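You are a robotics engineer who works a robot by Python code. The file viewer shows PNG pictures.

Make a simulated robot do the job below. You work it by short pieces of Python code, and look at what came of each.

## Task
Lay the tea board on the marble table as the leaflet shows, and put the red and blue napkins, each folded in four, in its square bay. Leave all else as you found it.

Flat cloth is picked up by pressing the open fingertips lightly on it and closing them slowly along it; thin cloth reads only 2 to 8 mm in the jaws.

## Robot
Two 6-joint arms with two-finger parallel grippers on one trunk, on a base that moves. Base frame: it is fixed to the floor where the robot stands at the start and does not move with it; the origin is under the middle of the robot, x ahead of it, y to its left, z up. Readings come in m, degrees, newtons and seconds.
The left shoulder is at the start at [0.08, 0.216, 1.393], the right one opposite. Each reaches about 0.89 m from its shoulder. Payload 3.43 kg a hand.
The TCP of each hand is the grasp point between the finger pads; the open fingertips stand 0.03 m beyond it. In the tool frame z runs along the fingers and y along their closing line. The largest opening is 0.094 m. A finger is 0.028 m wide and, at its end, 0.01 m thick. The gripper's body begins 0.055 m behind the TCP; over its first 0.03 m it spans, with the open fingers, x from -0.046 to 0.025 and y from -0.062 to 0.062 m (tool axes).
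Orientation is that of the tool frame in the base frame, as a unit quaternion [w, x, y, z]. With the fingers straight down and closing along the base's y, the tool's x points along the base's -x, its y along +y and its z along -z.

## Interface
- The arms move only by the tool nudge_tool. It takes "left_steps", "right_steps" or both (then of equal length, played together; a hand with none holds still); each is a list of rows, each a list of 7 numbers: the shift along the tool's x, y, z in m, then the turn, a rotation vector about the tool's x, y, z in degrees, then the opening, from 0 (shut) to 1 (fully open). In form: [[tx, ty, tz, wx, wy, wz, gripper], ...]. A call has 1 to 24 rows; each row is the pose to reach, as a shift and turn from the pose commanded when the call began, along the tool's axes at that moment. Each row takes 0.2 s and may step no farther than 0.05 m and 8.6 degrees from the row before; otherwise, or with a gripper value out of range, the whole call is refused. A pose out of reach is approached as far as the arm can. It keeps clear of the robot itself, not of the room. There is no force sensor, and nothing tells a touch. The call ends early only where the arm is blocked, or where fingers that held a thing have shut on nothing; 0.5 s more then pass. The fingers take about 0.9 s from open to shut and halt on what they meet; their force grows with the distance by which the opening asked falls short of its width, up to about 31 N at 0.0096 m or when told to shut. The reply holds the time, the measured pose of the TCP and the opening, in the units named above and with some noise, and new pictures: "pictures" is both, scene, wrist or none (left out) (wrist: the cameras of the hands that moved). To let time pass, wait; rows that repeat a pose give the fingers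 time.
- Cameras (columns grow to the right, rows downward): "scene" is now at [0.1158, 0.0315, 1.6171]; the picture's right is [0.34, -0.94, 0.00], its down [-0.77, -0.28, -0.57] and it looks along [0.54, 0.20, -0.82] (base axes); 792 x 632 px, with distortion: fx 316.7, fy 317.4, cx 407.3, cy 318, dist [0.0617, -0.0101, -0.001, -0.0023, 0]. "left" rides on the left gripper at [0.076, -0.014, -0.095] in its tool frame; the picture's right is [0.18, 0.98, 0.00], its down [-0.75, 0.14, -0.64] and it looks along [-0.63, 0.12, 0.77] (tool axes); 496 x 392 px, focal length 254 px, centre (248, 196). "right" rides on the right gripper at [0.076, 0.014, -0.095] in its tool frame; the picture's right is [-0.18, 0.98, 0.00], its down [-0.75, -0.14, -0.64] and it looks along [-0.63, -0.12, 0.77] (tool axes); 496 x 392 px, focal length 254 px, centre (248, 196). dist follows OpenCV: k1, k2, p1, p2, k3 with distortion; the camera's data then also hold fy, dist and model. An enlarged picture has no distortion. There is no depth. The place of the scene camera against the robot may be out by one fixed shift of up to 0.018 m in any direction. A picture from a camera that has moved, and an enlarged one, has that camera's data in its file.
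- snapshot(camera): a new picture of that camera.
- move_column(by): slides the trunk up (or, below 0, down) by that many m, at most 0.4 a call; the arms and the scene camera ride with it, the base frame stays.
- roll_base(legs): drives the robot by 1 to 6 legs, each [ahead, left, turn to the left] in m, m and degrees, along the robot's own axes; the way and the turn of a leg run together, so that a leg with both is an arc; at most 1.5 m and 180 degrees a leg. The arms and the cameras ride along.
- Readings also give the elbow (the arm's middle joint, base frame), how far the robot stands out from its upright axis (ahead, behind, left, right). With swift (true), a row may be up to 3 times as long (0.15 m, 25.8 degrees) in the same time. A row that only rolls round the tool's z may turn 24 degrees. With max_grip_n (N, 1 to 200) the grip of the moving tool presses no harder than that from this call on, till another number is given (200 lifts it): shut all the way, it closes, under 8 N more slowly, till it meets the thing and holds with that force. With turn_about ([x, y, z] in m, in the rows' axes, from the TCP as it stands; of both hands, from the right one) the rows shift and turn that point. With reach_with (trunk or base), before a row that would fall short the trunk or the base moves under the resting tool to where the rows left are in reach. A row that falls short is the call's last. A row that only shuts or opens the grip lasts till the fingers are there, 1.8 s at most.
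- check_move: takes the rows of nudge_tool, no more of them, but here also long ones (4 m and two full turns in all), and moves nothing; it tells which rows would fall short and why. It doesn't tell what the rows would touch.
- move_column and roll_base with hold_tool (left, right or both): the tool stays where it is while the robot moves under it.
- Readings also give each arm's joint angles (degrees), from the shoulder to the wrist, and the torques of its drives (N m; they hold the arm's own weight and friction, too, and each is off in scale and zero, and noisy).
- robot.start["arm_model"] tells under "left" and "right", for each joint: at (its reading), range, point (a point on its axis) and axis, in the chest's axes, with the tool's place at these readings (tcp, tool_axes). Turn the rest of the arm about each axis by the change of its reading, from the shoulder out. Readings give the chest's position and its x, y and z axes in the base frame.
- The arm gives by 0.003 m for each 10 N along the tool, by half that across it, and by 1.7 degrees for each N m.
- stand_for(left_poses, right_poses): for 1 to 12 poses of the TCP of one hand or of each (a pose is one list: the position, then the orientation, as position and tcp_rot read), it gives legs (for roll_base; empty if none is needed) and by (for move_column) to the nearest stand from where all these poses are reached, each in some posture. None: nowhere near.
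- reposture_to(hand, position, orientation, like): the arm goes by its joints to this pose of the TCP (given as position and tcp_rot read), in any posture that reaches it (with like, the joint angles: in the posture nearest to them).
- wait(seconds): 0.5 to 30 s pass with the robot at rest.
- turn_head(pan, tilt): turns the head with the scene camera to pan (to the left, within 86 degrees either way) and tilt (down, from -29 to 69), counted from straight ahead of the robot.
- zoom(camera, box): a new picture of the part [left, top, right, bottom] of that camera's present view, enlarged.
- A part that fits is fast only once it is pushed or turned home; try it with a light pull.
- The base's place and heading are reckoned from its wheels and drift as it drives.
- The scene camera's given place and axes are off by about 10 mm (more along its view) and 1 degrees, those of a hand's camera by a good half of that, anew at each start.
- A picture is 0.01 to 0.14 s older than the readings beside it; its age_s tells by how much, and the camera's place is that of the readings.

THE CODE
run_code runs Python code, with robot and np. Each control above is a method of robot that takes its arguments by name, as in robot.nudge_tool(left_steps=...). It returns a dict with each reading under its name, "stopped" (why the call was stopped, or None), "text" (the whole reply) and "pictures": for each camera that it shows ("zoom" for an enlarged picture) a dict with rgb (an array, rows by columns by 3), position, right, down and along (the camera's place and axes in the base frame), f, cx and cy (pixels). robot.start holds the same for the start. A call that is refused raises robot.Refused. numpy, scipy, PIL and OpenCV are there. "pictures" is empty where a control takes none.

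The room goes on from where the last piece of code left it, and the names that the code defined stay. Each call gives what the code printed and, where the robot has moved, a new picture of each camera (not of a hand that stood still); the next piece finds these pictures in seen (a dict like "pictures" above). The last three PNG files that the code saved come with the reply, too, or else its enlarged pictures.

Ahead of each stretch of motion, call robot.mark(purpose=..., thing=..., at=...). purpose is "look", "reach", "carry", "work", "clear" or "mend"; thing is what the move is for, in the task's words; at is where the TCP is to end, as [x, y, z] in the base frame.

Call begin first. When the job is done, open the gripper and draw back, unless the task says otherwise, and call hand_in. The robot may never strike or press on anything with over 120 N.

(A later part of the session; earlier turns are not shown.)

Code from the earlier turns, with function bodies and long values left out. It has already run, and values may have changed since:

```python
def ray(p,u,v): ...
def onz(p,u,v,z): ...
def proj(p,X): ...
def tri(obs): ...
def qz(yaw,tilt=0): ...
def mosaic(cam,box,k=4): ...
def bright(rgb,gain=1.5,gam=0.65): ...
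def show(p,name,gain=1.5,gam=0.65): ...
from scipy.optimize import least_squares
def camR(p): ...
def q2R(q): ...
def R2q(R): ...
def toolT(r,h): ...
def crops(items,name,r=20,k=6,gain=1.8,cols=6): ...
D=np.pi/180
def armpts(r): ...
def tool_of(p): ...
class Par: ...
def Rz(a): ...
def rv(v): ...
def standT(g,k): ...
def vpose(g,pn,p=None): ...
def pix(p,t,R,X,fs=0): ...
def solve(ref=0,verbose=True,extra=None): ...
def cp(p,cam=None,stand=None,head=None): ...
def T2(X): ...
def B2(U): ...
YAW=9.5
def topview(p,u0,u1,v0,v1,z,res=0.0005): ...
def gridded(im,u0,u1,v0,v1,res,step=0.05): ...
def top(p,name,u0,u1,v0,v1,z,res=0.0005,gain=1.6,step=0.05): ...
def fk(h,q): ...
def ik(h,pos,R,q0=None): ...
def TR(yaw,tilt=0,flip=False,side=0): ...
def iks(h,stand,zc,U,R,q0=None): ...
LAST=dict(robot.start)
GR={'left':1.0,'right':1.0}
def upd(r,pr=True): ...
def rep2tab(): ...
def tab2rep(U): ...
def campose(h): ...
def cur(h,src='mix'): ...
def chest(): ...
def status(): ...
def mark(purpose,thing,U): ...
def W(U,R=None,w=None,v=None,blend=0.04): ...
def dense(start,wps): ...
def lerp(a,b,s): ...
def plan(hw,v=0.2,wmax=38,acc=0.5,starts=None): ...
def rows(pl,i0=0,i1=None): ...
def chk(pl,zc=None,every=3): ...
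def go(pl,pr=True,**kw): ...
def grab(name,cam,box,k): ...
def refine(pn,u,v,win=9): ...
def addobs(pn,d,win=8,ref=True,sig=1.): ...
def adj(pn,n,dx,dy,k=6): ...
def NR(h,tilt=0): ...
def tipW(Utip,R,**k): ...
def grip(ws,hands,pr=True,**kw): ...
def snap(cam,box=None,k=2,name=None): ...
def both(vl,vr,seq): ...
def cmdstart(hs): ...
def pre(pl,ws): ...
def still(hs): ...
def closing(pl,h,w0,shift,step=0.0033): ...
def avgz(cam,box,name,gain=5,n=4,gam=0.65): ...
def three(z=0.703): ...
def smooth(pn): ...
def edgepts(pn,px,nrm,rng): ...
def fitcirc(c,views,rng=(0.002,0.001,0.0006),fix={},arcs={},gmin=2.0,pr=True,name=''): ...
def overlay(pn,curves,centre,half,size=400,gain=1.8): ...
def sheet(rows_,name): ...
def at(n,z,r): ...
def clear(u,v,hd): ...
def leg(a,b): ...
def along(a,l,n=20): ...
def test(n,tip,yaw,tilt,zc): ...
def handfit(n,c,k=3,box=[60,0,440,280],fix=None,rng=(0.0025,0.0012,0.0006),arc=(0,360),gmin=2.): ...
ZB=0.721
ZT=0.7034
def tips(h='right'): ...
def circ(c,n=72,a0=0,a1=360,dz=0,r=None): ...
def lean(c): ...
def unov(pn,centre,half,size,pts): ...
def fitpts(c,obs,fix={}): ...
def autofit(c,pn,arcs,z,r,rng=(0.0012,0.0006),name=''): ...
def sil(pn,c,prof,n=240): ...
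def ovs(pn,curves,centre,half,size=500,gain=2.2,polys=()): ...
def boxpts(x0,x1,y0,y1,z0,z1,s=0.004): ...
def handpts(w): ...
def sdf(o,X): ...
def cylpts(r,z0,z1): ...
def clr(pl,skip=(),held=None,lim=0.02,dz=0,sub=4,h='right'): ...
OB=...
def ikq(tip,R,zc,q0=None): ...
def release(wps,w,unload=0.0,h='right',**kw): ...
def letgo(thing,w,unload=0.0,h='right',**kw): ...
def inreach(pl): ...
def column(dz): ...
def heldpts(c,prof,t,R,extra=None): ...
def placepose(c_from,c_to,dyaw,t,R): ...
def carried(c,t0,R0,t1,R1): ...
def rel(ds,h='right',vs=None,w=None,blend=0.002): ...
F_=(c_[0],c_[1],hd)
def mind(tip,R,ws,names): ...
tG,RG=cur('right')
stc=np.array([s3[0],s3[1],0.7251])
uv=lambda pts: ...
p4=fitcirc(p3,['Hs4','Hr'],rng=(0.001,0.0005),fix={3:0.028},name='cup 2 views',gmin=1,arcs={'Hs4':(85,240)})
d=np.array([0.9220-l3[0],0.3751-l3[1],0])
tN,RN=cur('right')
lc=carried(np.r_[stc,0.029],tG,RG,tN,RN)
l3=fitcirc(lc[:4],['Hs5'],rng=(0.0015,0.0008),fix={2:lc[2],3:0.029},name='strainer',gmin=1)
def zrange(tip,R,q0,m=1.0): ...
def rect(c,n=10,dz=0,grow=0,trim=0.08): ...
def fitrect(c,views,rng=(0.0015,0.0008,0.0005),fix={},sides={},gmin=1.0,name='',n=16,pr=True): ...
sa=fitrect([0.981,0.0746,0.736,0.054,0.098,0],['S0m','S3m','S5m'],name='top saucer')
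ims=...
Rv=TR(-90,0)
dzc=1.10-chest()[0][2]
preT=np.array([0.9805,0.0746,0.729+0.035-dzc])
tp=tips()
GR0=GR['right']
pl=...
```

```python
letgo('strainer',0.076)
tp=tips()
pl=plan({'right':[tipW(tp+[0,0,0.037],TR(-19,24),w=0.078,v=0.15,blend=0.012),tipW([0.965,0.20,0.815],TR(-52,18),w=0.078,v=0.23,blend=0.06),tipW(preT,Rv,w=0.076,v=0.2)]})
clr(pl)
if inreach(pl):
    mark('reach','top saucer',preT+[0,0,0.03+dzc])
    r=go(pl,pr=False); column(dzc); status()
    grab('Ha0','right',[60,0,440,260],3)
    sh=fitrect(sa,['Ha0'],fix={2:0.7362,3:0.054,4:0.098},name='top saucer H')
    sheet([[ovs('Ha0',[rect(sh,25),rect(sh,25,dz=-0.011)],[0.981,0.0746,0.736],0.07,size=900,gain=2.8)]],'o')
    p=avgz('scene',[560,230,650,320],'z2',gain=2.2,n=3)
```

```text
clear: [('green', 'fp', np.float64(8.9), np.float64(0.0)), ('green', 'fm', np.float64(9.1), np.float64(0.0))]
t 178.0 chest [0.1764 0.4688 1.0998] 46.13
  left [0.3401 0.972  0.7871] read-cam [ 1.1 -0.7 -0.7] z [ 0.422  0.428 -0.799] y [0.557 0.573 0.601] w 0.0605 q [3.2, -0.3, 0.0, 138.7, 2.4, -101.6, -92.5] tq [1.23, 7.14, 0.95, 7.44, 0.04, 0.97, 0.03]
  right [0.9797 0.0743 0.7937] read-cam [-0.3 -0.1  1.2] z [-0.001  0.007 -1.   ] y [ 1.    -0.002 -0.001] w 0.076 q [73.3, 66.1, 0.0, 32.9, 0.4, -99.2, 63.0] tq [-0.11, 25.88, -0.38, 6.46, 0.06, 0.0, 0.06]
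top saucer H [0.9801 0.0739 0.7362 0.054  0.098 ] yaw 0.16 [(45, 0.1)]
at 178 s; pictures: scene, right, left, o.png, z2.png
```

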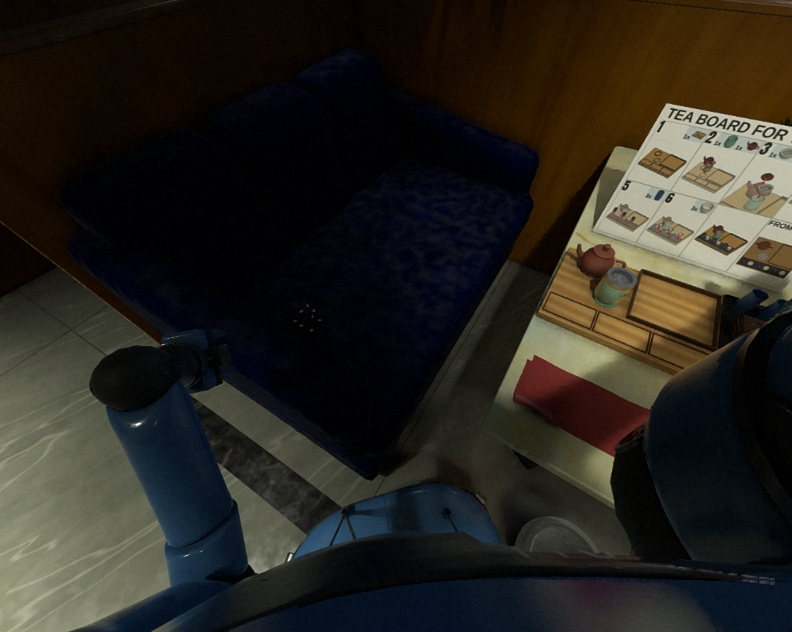

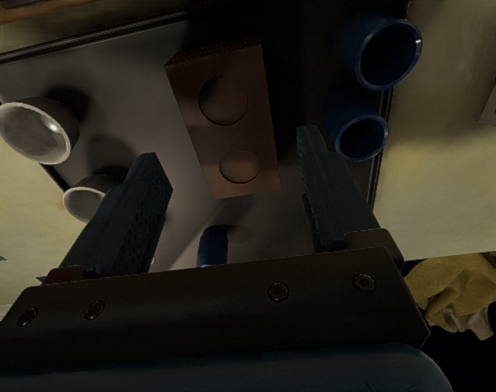

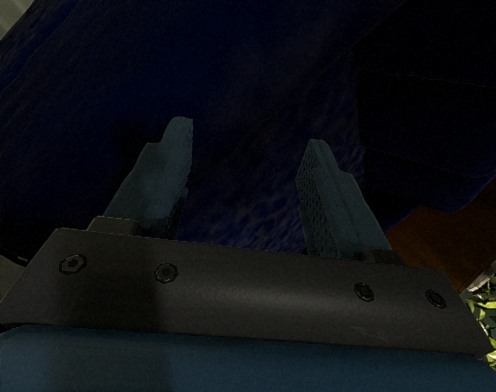

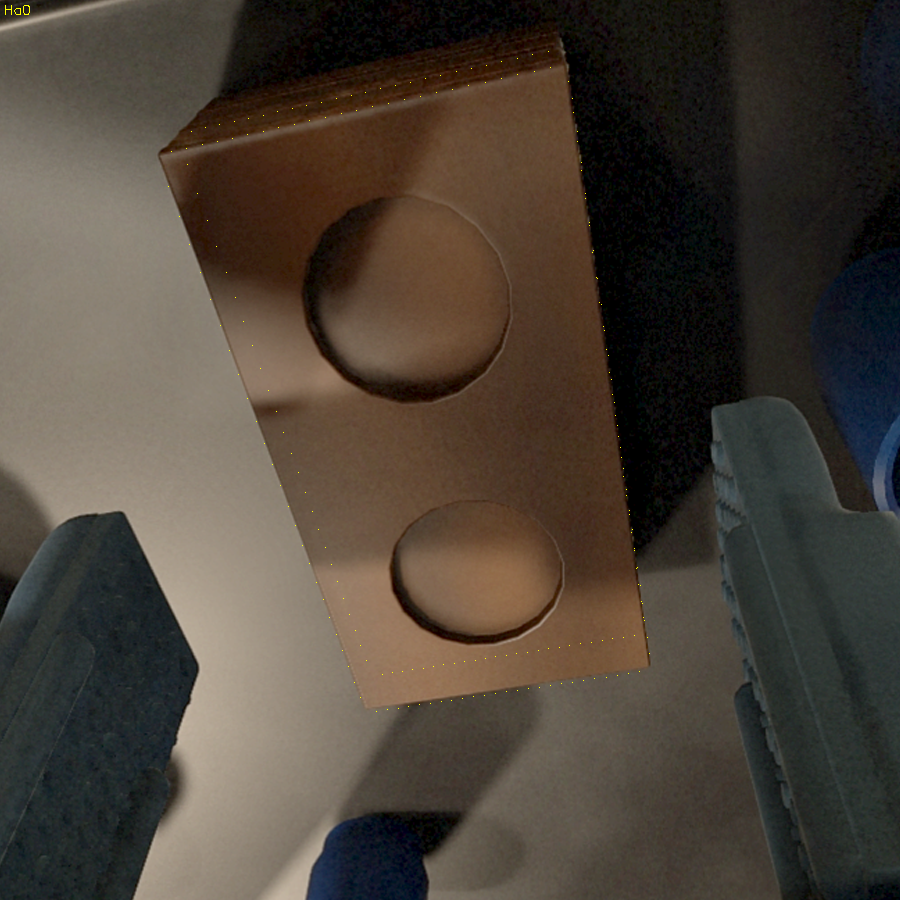

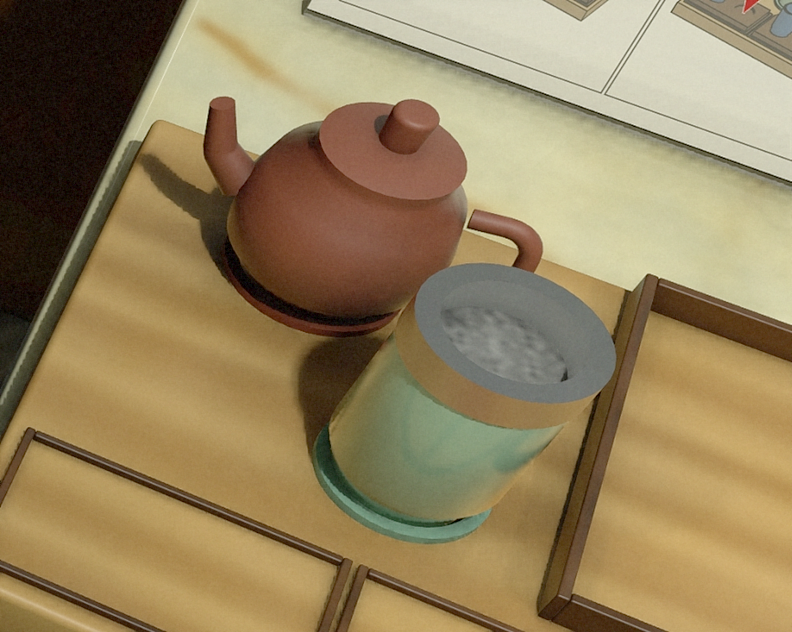

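```python
OB['b1']=('c',1.064,0.1095,0.015,ZT,0.7535); OB['b2']=('c',1.056,0.0678,0.015,ZT,0.7535)
def pick_saucer(sh,name):
    global tG,RG,sc_
    R_=TR(-90+sh[5]*10/D,0); tip=np.array([sh[0],sh[1],sh[2]-0.0073])
    t,Rm=cur('right')
    pl=plan({'right':[tipW((tip+tips())/2+[0,0,0.002],R_,w=0.068,v=0.08,blend=0.005),tipW(tip,R_,w=0.068,v=0.05)]})
    clr(pl,lim=0.012)
    if not inreach(pl): return
    mark('reach',name,tip+[0,0,0.03]); r=go(pl,pr=False); print('tips',tips(),tip)
    if abs(tips()[2]-tip[2])>0.0013: print('height off'); return
    r=grip([0.0],['right'],max_grip_n=25)
    tG,RG=cur('right'); grab('Ha1','right',[60,0,440,280],3)
    sc_=fitrect(sh,['Ha1'],fix={2:sh[2],3:0.054,4:0.098},name='gripped')
    sheet([[ovs('Ha1',[rect(sc_,25)],sh[:3],0.075,size=800,gain=2.8)]],'o')
pick_saucer(sh,'top saucer')
```

```text
clear: [('stack', 'fp', np.float64(6.0), np.float64(3.0)), ('stack', 'fm', np.float64(7.9), np.float64(4.0)), ('b2', 'fp', np.float64(9.9), np.float64(4.0))]
tips [0.9797 0.0738 0.7279] [0.9801 0.0739 0.7289]
t 180.2 chest [0.1767 0.4688 1.0998] 46.13
  left [0.3404 0.972  0.7868] read-cam [ 1.1 -0.7 -0.7] z [ 0.421  0.428 -0.8  ] y [0.557 0.574 0.6  ] w 0.0605 q [3.2, -0.3, 0.0, 138.7, 2.5, -101.6, -92.5] tq [0.82, 7.84, 0.69, 7.74, 0.05, 0.87, 0.05]
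  right [0.9801 0.0738 0.7586] read-cam [-0.2  0.1  1.3] z [ 0.002 -0.    -1.   ] y [1.    0.001 0.002] w 0.0536 q [73.3, 65.9, 0.0, 27.0, 0.1, -92.8, 62.8] tq [-0.24, 26.79, -0.39, 6.99, 0.05, -0.08, 0.07]
gripped [0.9802 0.0737 0.7362 0.054  0.098 ] yaw 0.03 [(59, 0.12)]
at 180 s; pictures: scene, right, o.png
```

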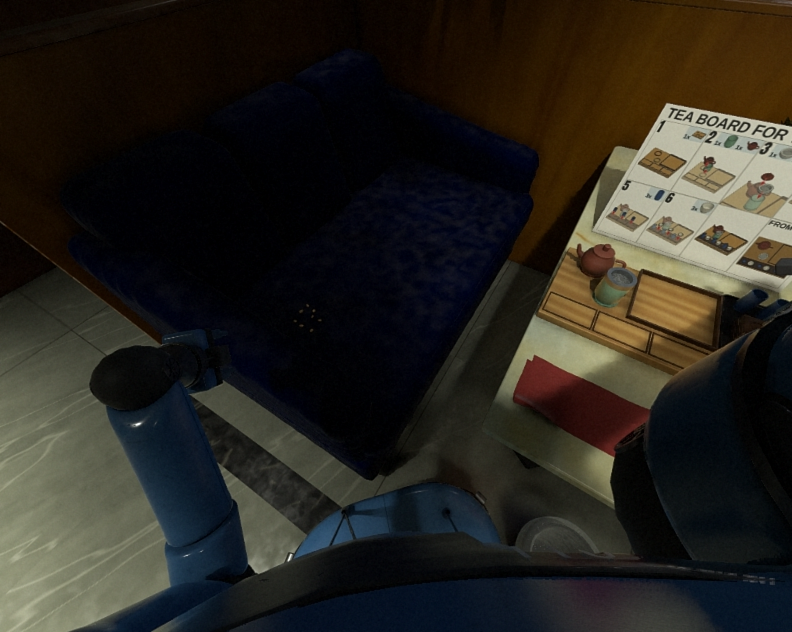

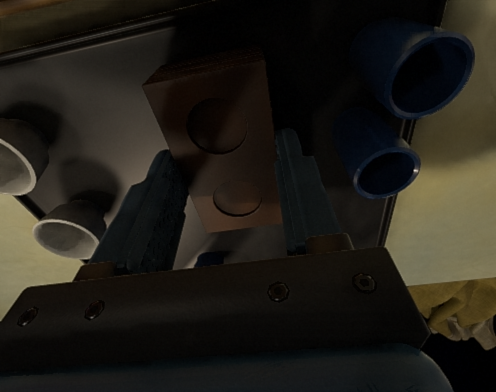

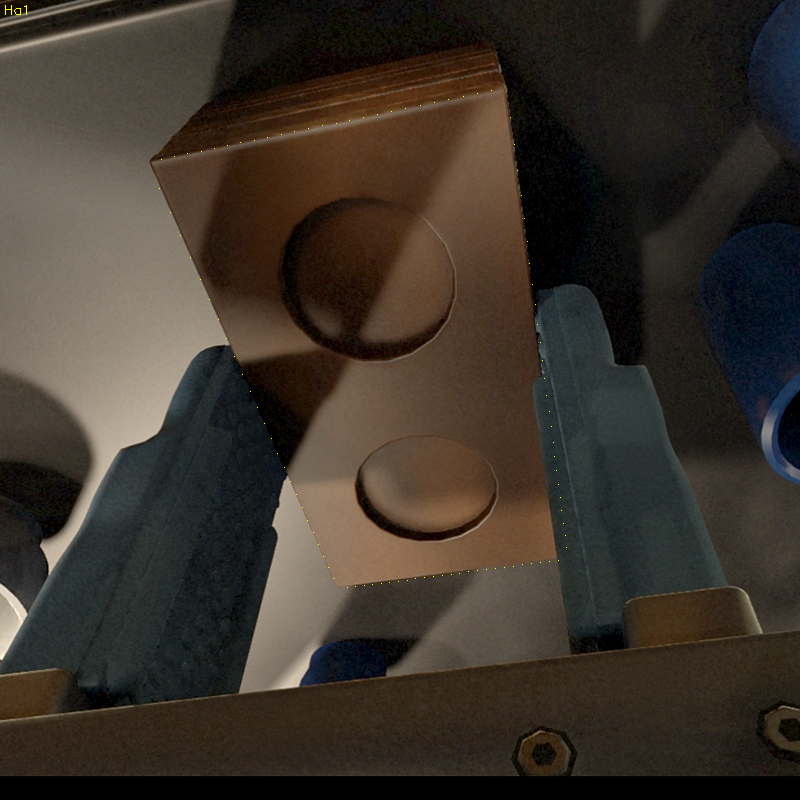

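```python
SLOT=[np.array([u,v,0.7228,0.0572,0.101,-0.45*D/10]) for u,v in ((0.8451,0.4335),(0.8442,0.3246),(0.8434,0.2159))]
def saucer_pts(c,t,R):
    X=boxpts(-0.027,0.027,-0.049,0.049,-0.011,0,0.005)@Rz(c[5]*10).T+c[:3]; return (X-t)@R
def shifted(dz): t,R_=cur('right'); return {'right':(t+[0,0,dz],R_)}
def ikpath(pl,zc):
    q=np.array(LAST['right_joint angles']); out=[]
    for t,R_,w in pl['path']['right']:
        q,e,el=iks('right',F_,zc,t,R_,q); out.append((e,q[5],q[3],el[2],q[0],q[6]))
    out=np.array(out); print('  ik: worst e',out[:,0].max(),'J6',out[:,1].min(),'J4 min',out[:,2].min(),'elbow z',out[:,3].min(),'J1',out[:,4].min(),out[:,4].max(),'J7',out[:,5].min(),out[:,5].max(),len(out),'rows'); return out
OB['stack']=('b',0.953,1.007,0.025,0.123,0.7,0.7253)
HSa=saucer_pts(sc_,tG,RG)
k=0; tQ,RQ=placepose(sc_[:3],[SLOT[k][0],SLOT[k][1],ZB+0.011],(SLOT[k][5]-sc_[5])*10/D,tG,RG)
zc=1.23; dzc=zc-chest()[0][2]
wps=[W([0.836,0.28,tQ[2]+0.026],RQ,v=0.23,blend=0.06),W(tQ+[-0.009,-0.015,0.016],RQ,v=0.16,blend=0.015),W(tQ+[0,0,0.007],RQ,v=0.06)]
pl=plan({'right':wps},starts=shifted(dzc)); clr(pl,held=HSa); o=ikpath(pl,zc); print(o[:,1])
```

```text
clear: [('board', 'held', np.float64(7.0), np.float64(14.0)), ('board', 'fm', np.float64(10.4), np.float64(14.0)), ('board', 'fp', np.float64(10.4), np.float64(14.0))]
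  ik: worst e 0.0 J6 -113.0 J4 min 34.0 elbow z 0.894 J1 39.0 73.0 J7 63.0 97.0 14 rows
[ -96. -102. -107. -110. -112. -112. -113. -112. -112. -112. -112. -111.
 -110. -109.]
at 180 s; pictures: none, as the robot has not moved
```

```python
_clr=clr
def clr(pl,wmin=None,**k):
    if k.get('held') is not None and wmin is None: wmin=LAST['right_width']
    path=[pl['start']['right']]+pl['path']['right'] if isinstance(pl,dict) else pl
    return _clr([(t,R_,max(w,wmin or 0)) for t,R_,w in path],**k)
np.set_printoptions(legacy='1.25') if hasattr(np,'set_printoptions') else None
clr(pl,held=HSa)
def slotcheck(k,pn):
    global sN,slH
    grab(pn,'right',[40,0,440,290],3)
    tN,RN=cur('right'); Q=RN@RG.T; x=tN+Q@(sc_[:3]-tG); sN=np.r_[x,0.054,0.098,sc_[5]+np.arctan2(Q[1,0],Q[0,0])/10]
    print('predicted',sN[:3],round(sN[5]*10/D,2),'lean',(Q[:2,2]/D).round(2))
    sN=fitrect(sN,[pn],fix={2:sN[2],3:0.054,4:0.098},name='saucer')
    S=SLOT[k]
    sheet([[ovs(pn,[rect(sN,25),rect(S,40),rect(S,40,grow=0.0028)],[S[0],S[1],0.73],0.085,size=1100,gain=2.2)]],'o')
mark('carry','saucer into the left slot',tQ)
column(dzc)
pl=plan({'right':wps})
if inreach(pl):
    r=go(pl); slotcheck(0,'Ha2')
```

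```text
clear: [('board', 'held', 7.0, 14.0), ('board', 'fm', 10.3, 14.0), ('board', 'fp', 10.4, 14.0), ('green', 'fp', 13.3, 10.0), ('bayL', 'fp', 17.7, 9.25), ('bayN', 'fp', 17.7, 9.25)]
t 185.7 chest [0.1766 0.4689 1.2299] 46.13
  left [0.3403 0.9718 0.9163] read-cam [ 1.  -0.7 -0.8] z [ 0.421  0.428 -0.8  ] y [0.557 0.574 0.6  ] w 0.0605 q [3.2, -0.4, 0.0, 138.6, 2.4, -101.4, -92.5] tq [1.14, 7.85, 1.0, 7.94, 0.07, 0.9, 0.07]
  right [0.8444 0.4338 0.7617] read-cam [-0.4  0.1  1.2] z [ 0.001 -0.    -1.   ] y [ 1.    -0.008  0.001] w 0.0536 q [39.0, 18.2, 0.0, 91.3, 0.0, -109.4, 97.5] tq [0.11, 15.26, -0.32, 7.04, 0.02, -0.1, 0.03]
  err right [-0.6  0.2  0.3] [ 0.01  0.06 -0.04]
predicted [0.8445 0.4337 0.7393] -0.49 lean [ 0.06 -0.01]
saucer [0.8445 0.4335 0.7393 0.054  0.098 ] yaw -0.51 [(50, 0.07)]
at 186 s; pictures: scene, right, left, o.png
```

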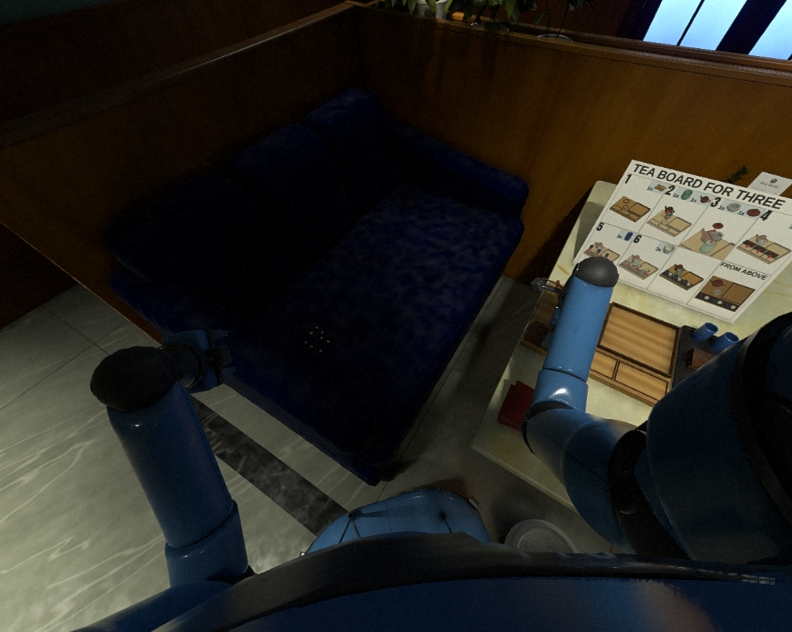

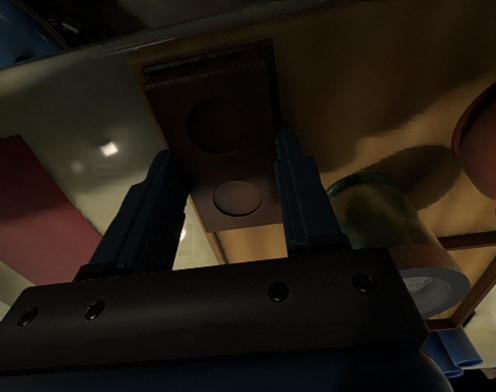

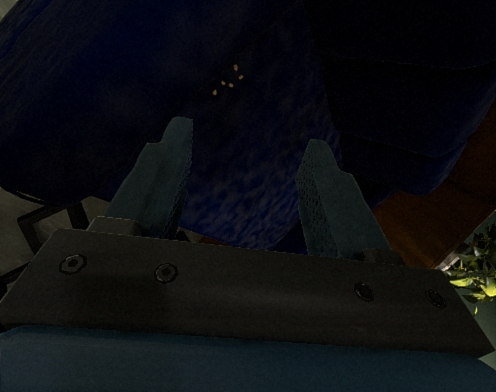

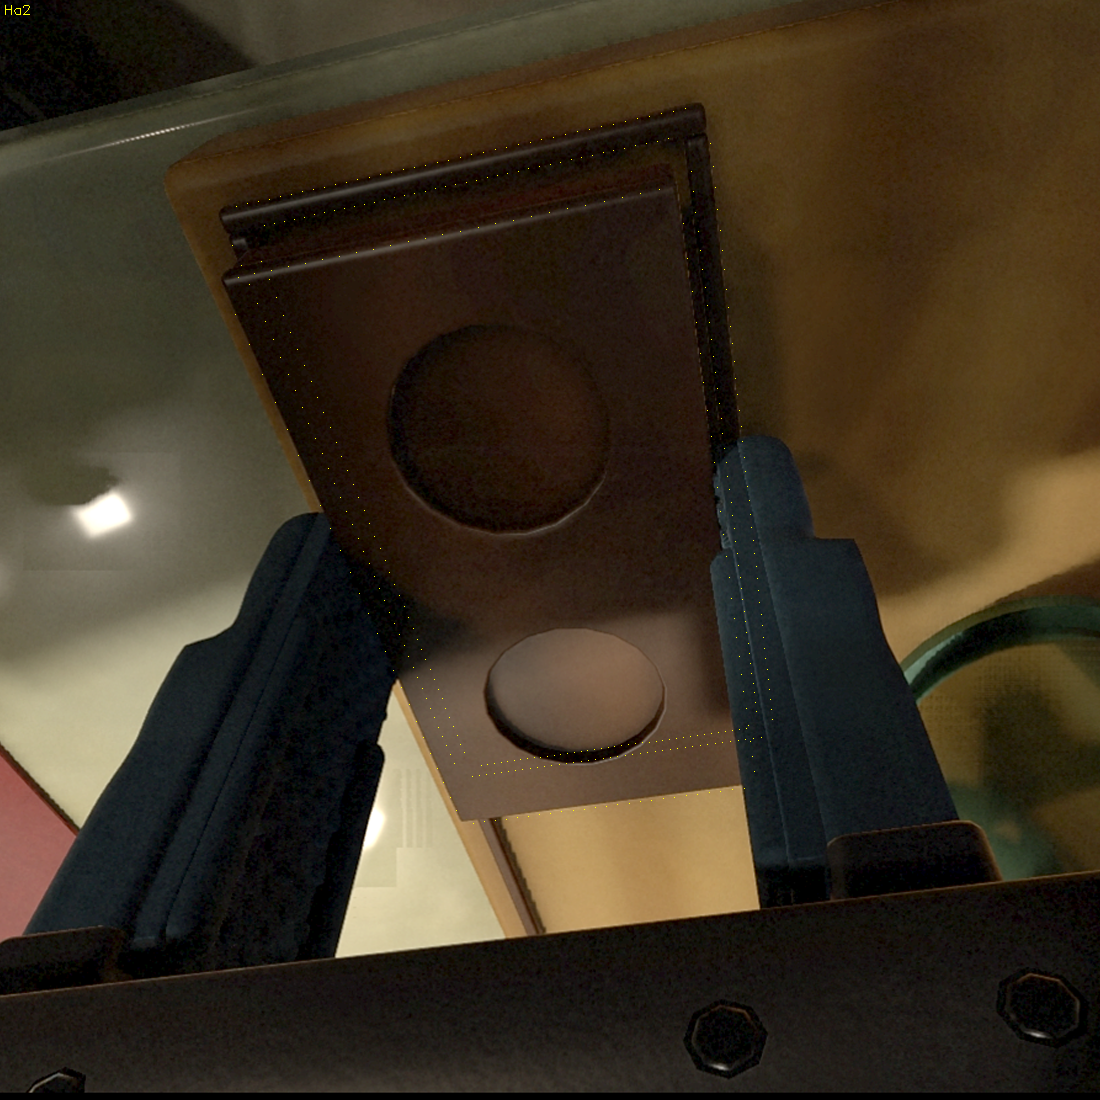

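```python
def lower_saucer(k,du,dv,name):
    S=SLOT[k]; d=np.array([S[0]+du-sN[0],S[1]+dv-sN[1],0])
    pl=rel([d+[0,0,-0.002],d+[0,0,ZB+0.011-sN[2]-0.0009]],vs=[0.015,0.013],blend=0.001)
    mark('carry',name,pl['path']['right'][-1][0]); r=go(pl); slotcheck(k,'Ha3')
lower_saucer(0,-0.0004,0.0003,'saucer into the left slot')
```

```text
t 186.8 chest [0.1766 0.4689 1.2299] 46.13
  left [0.3404 0.9718 0.9163] read-cam [ 1.  -0.7 -0.8] z [ 0.421  0.428 -0.8  ] y [0.557 0.574 0.6  ] w 0.0605 q [3.2, -0.4, 0.0, 138.6, 2.4, -101.4, -92.5] tq [0.97, 7.35, 0.86, 7.67, 0.06, 0.86, 0.04]
  right [0.8443 0.4339 0.7539] read-cam [-0.2 -0.1  1.1] z [ 0.    -0.001 -1.   ] y [ 1.    -0.008  0.   ] w 0.0536 q [39.1, 17.9, 0.0, 90.2, 0.0, -108.1, 97.5] tq [0.03, 14.98, -0.38, 6.58, 0.04, -0.02, 0.04]
  err right [-0.3 -0.3  0.4] [-0.03  0.04  0.  ]
predicted [0.8444 0.4337 0.7315] -0.49 lean [0.1  0.02]
saucer [0.8443 0.4335 0.7315 0.054  0.098 ] yaw -0.5 [(61, 0.04)]
at 187 s; pictures: scene, right, o.png
```

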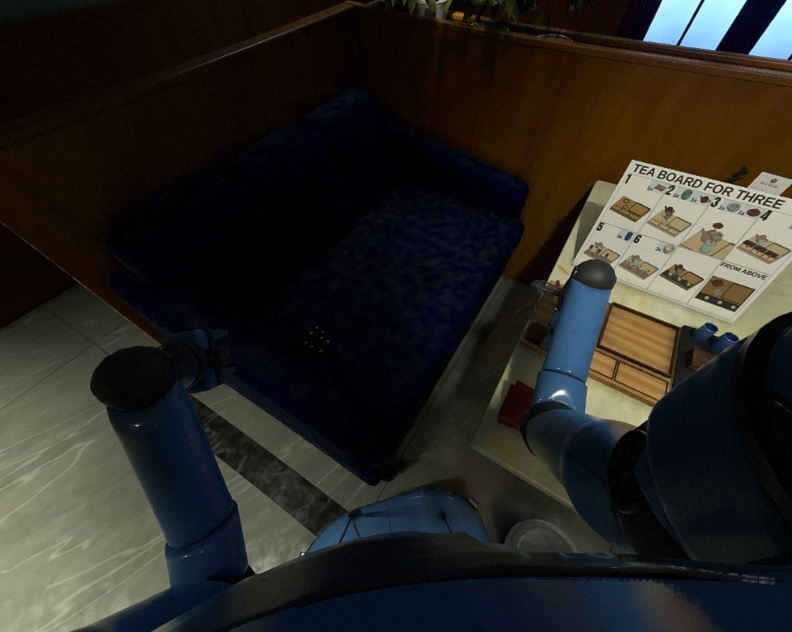

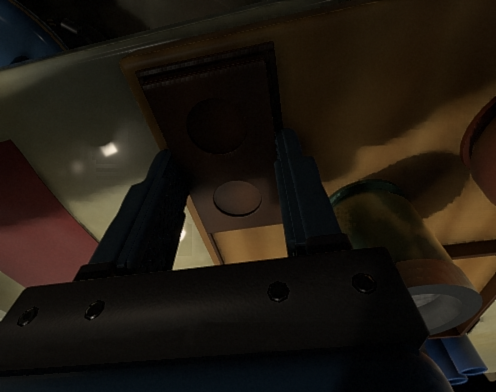

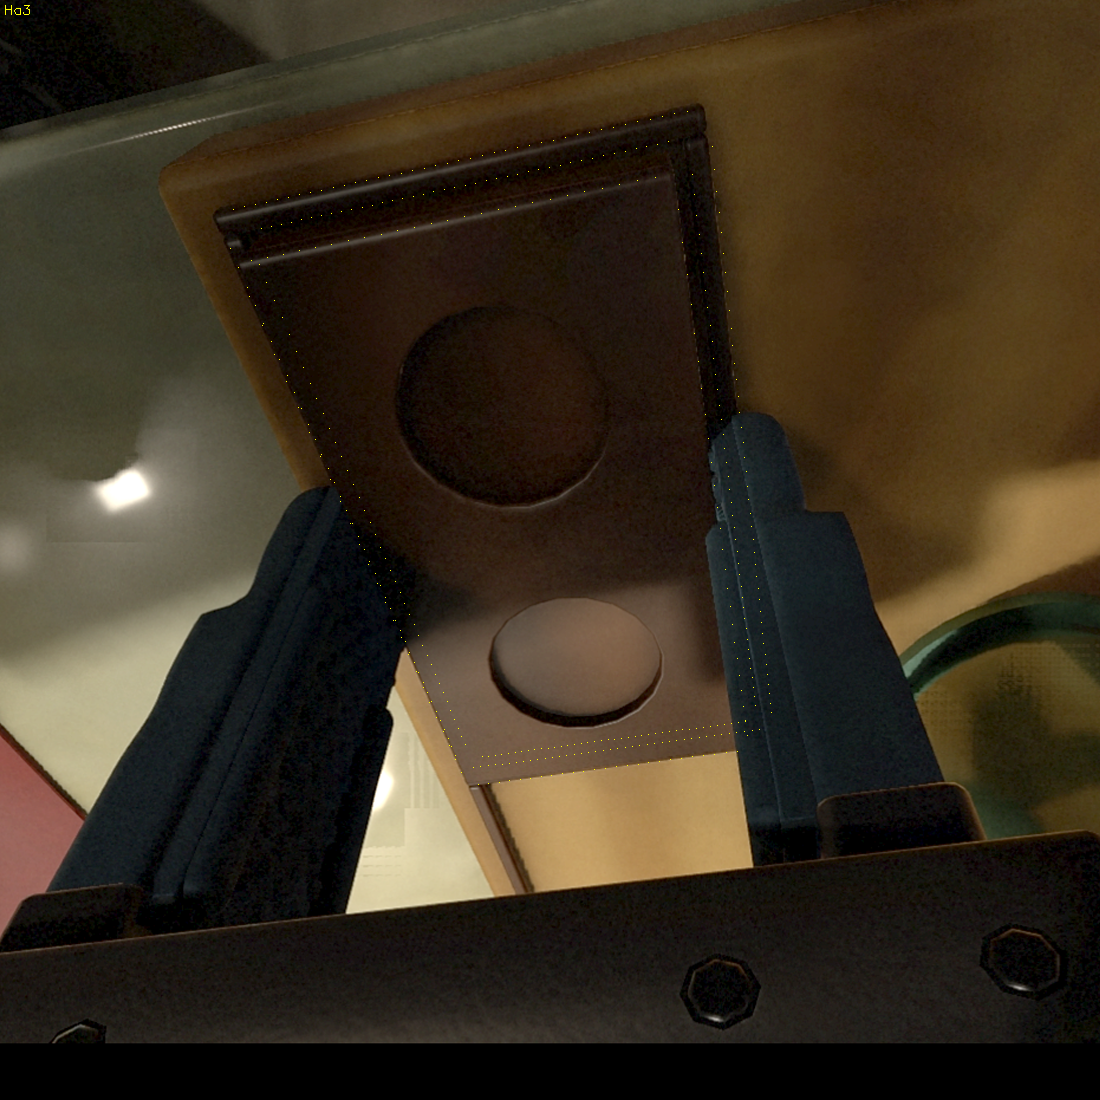

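```python
OB['s1']=('b',0.8173,0.8713,0.3845,0.4825,ZB,0.732)
def to_stack(wps0,ztop,zc,name,wopen=0.064):
    global sh
    letgo('saucer',wopen)
    dzc=zc-chest()[0][2]; preT=np.array([0.9802,0.0739,ztop+0.022-dzc])
    pl=plan({'right':wps0(tips())+[tipW(preT,Rv,w=0.072,v=0.23)]})
    clr(pl,lim=0.012)
    if not inreach(pl): ikpath(pl,chest()[0][2]); return
    mark('reach',name,preT+[0,0,0.03+dzc])
    r=go(pl,pr=False); column(dzc); status()
    grab('Ha0','right',[60,0,440,260],3)
    sh=fitrect([0.9802,0.0739,ztop,0.054,0.098,0],['Ha0'],fix={2:ztop,3:0.054,4:0.098},name=name)
    sheet([[ovs('Ha0',[rect(sh,25)],[0.981,0.0746,ztop],0.07,size=700,gain=2.8)]],'o')
    avgz('scene',[525,260,665,372],'z2',gain=2.4,n=3)
to_stack(lambda tp:[tipW(tp+[0,0,0.021],Rv,w=0.064,v=0.1,blend=0.008),tipW([0.832,0.37,0.748],Rv,w=0.064,v=0.2,blend=0.02),tipW([0.842,0.27,0.753],Rv,w=0.066,v=0.23,blend=0.05)],0.7253,1.09,'second saucer')
```

```text
clear: [('board', 'fm', 2.8, 0.0), ('board', 'fp', 2.8, 0.0), ('s1', 'fm', 4.8, 0.0), ('s1', 'fp', 5.0, 0.0), ('green', 'fp', 7.6, 2.5)]
t 192.8 chest [0.1764 0.4687 1.0907] 46.13
  left [0.3401 0.9718 0.7773] read-cam [ 1.1 -0.6 -0.8] z [ 0.422  0.428 -0.8  ] y [0.557 0.574 0.601] w 0.0605 q [3.2, -0.4, 0.0, 138.6, 2.4, -101.4, -92.5] tq [0.96, 7.27, 0.75, 7.25, 0.1, 0.97, 0.04]
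  right [0.9805 0.0743 0.7787] read-cam [-0.2  0.1  1.2] z [ 0.003 -0.001 -1.   ] y [1.    0.003 0.003] w 0.0716 q [73.2, 65.7, 0.0, 32.7, 0.0, -98.2, 62.7] tq [-0.3, 25.72, -0.32, 6.54, 0.03, 0.0, 0.08]
second saucer [0.98   0.0739 0.7253 0.054  0.098 ] yaw 0.36 [(45, 0.12)]
at 193 s; pictures: scene, right, left, o.png, z2.png
```

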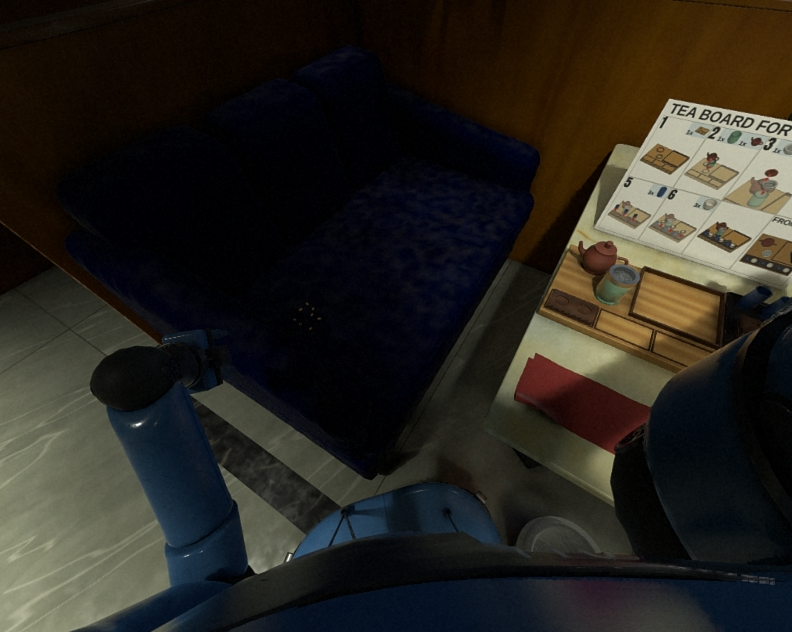

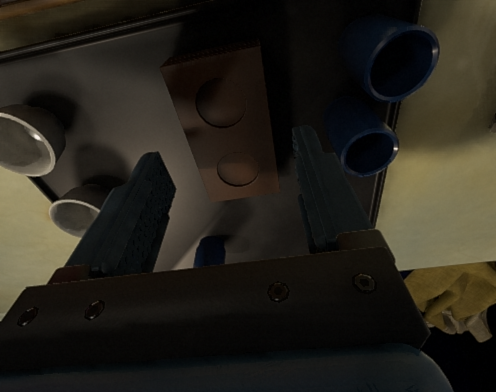

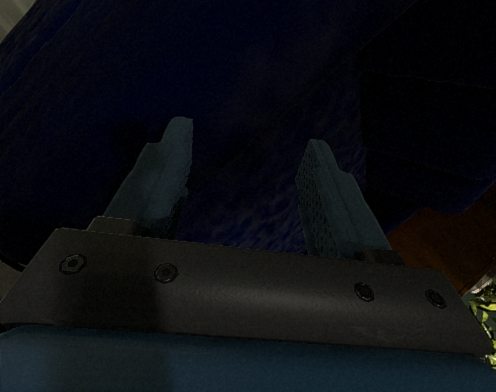

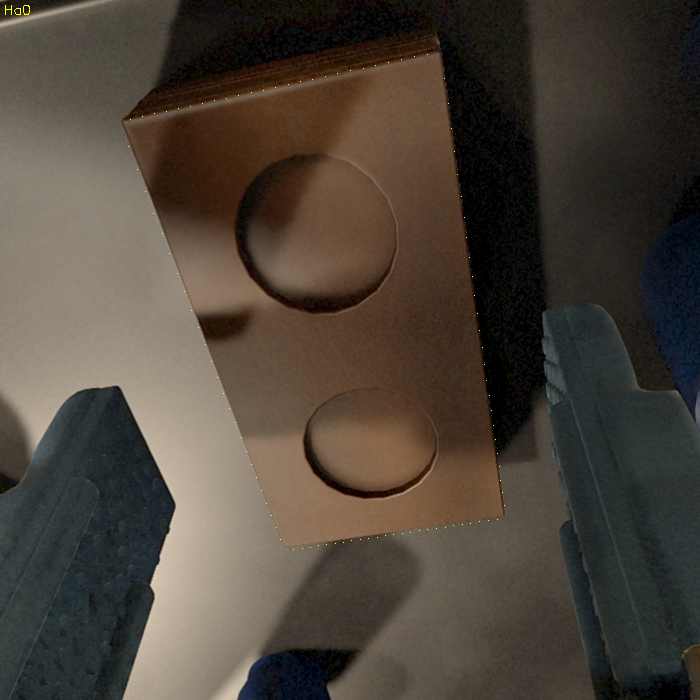

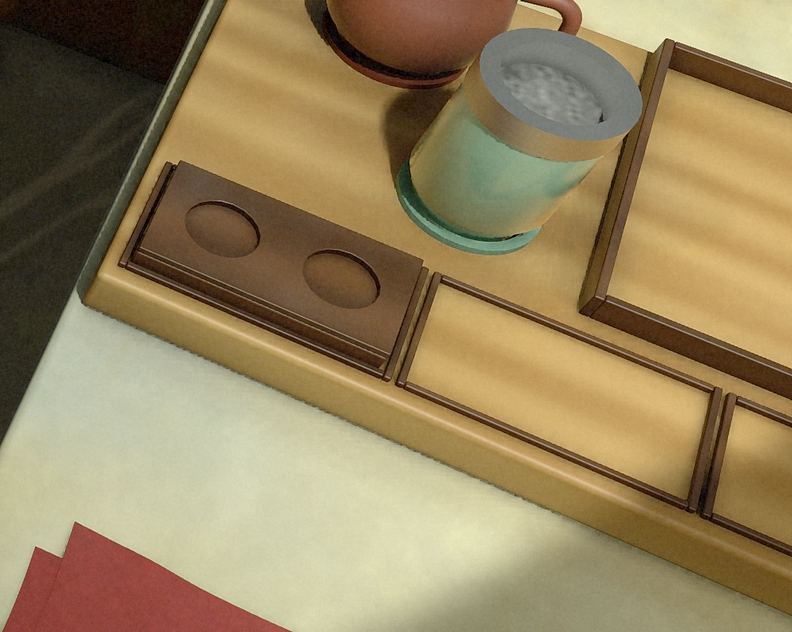

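```python
pick_saucer(sh,'second saucer')
OB['stack']=('b',0.953,1.007,0.025,0.123,0.7,0.7144)
OB['bayN']=('b',0.886,0.891,0.16,0.324,0.7,0.734)
def carry_saucer(k,zc,name,du=-0.0004,dv=0.0003):
    global tQ,RQ
    HSa=saucer_pts(sc_,tG,RG)
    tQ,RQ=placepose(sc_[:3],[SLOT[k][0]+du,SLOT[k][1]+dv,ZB+0.011],(SLOT[k][5]-sc_[5])*10/D,tG,RG)
    dzc=zc-chest()[0][2]
    wps=[W(tQ+[-0.001,-0.012,0.028],RQ,v=0.23,blend=0.018),W(tQ+[0,0,0.007],RQ,v=0.06)]
    pl=plan({'right':wps},starts=shifted(dzc)); clr(pl,held=HSa,lim=0.015); o=ikpath(pl,zc)
    if o[:,0].max()>0.0003 or o[:,1].min()<-114: print('not in reach'); return
    mark('carry',name,tQ); column(dzc)
    pl=plan({'right':wps})
    if inreach(pl): r=go(pl); slotcheck(k,'Ha2')
if 0.052<LAST['right_width']<0.055: carry_saucer(1,1.23,'saucer into the middle slot')
```

```text
clear: [('stack', 'fm', 6.8, 2.75), ('stack', 'fp', 6.9, 4.0), ('b2', 'fp', 9.3, 1.5)]
tips [0.9792 0.0739 0.7172] [0.98   0.0739 0.718 ]
t 194.9 chest [0.1766 0.4688 1.0907] 46.13
  left [0.3402 0.9719 0.7768] read-cam [ 1.1 -0.7 -0.8] z [ 0.421  0.428 -0.8  ] y [0.557 0.574 0.6  ] w 0.0605 q [3.2, -0.4, 0.0, 138.6, 2.5, -101.4, -92.5] tq [1.06, 7.33, 0.56, 7.51, 0.07, 0.86, 0.07]
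  right [0.9793 0.0739 0.7469] read-cam [-0.1  0.1  1.2] z [ 0.002 -0.001 -1.   ] y [1.    0.003 0.002] w 0.0536 q [73.3, 65.7, 0.0, 27.0, 0.0, -92.6, 62.7] tq [-0.22, 25.94, -0.34, 7.03, 0.04, -0.07, 0.06]
gripped [0.9797 0.0738 0.7253 0.054  0.098 ] yaw 0.2 [(44, 0.08)]
  clear: [('bayN', 'fp', 5.3, 11.0), ('bayL', 'fp', 5.3, 11.0), ('board', 'held', 7.0, 11.0), ('board', 'fm', 9.5, 11.0), ('board', 'fp', 9.6, 11.0), ('s1', 'held', 10.4, 11.0)]
  ik: worst e 0.0 J6 -113.0 J4 min 33.0 elbow z 0.896 J1 53.0 73.0 J7 63.0 84.0 11 rows
t 199.6 chest [0.1767 0.4689 1.2301] 46.13
  left [0.3399 0.9716 0.9162] read-cam [ 1.1 -0.7 -0.8] z [ 0.421  0.428 -0.8  ] y [0.557 0.574 0.6  ] w 0.0605 q [3.3, -0.5, 0.0, 138.7, 2.5, -101.4, -92.5] tq [1.03, 7.49, 0.83, 7.69, 0.08, 0.93, 0.09]
  right [0.8426 0.325  0.7612] read-cam [-0.2 -0.2  1.1] z [ 0.002 -0.004 -1.   ] y [ 1.    -0.005  0.002] w 0.0536 q [52.6, 17.7, 0.0, 91.8, -0.2, -109.4, 83.7] tq [-0.09, 14.81, -0.38, 7.12, 0.06, -0.03, 0.08]
  err right [-0.8 -0.   0.6] [-0.18 -0.02  0.16]
predicted [0.843  0.3248 0.7396] -0.29 lean [-0.02  0.18]
saucer [0.8421 0.3247 0.7396 0.054  0.098 ] yaw -0.5 [(39, 0.12)]
at 200 s; pictures: scene, right, left, o.png
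```

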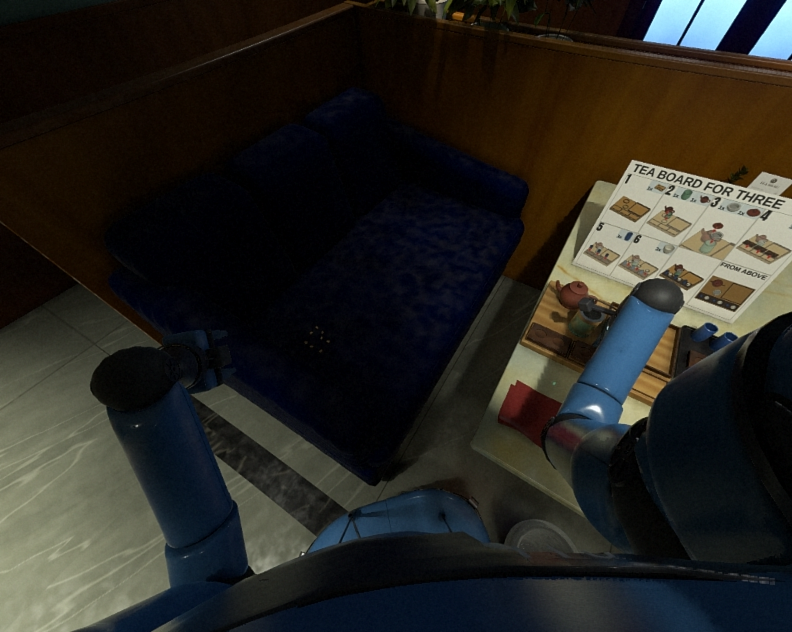

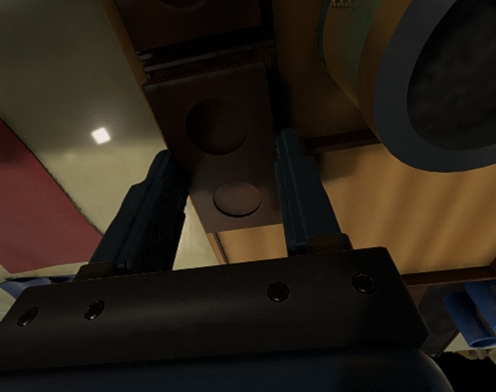

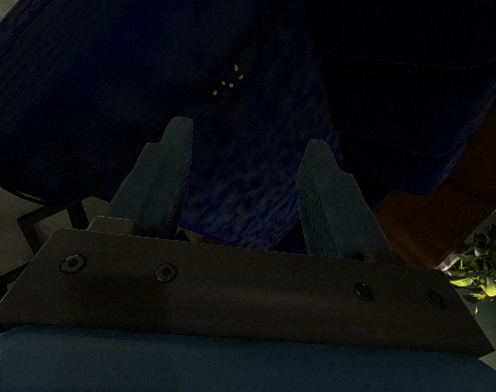

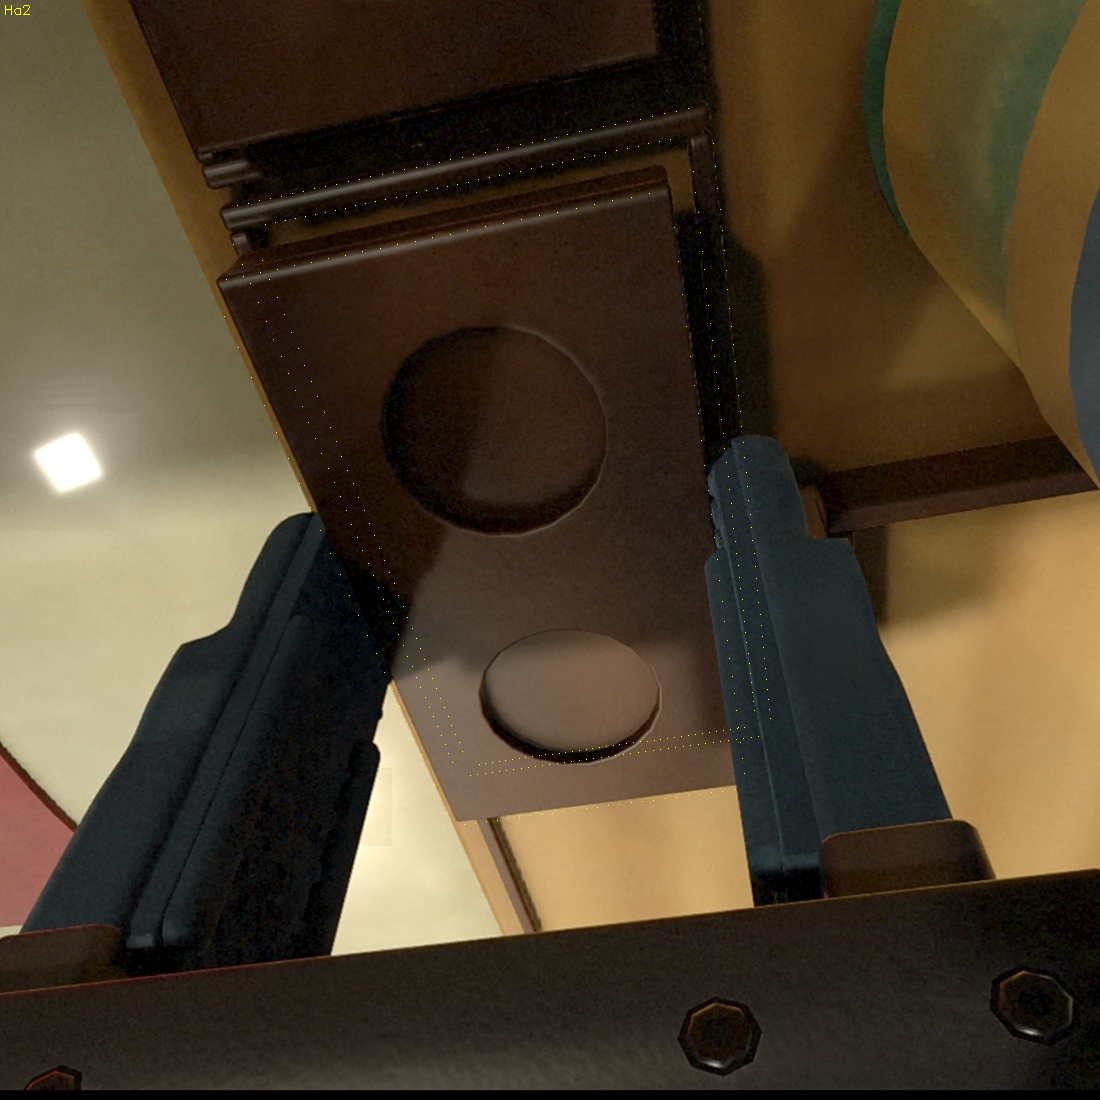

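```python
sN[0]=0.8428
lower_saucer(1,-0.0003,0.0002,'saucer into the middle slot')
```

```text
t 200.7 chest [0.1764 0.4689 1.2302] 46.13
  left [0.3397 0.9717 0.9162] read-cam [ 1.  -0.7 -0.7] z [ 0.422  0.428 -0.8  ] y [0.557 0.574 0.601] w 0.0605 q [3.3, -0.5, 0.0, 138.7, 2.5, -101.4, -92.5] tq [1.16, 7.41, 0.66, 7.34, 0.06, 0.93, 0.02]
  right [0.8437 0.3255 0.7538] read-cam [-0.3 -0.1  1.2] z [ 0.001 -0.003 -1.   ] y [ 1.    -0.005  0.001] w 0.0536 q [52.5, 17.7, 0.0, 90.5, -0.2, -108.1, 83.8] tq [-0.08, 14.43, -0.29, 6.24, 0.07, -0.2, 0.06]
  err right [0.  0.4 1.2] [ 0.06  0.03 -0.  ]
predicted [0.8441 0.3253 0.7323] -0.29 lean [0.01 0.12]
saucer [0.8441 0.3252 0.7323 0.054  0.098 ] yaw -0.25 [(59, 0.11)]
at 201 s; pictures: scene, right, o.png
```

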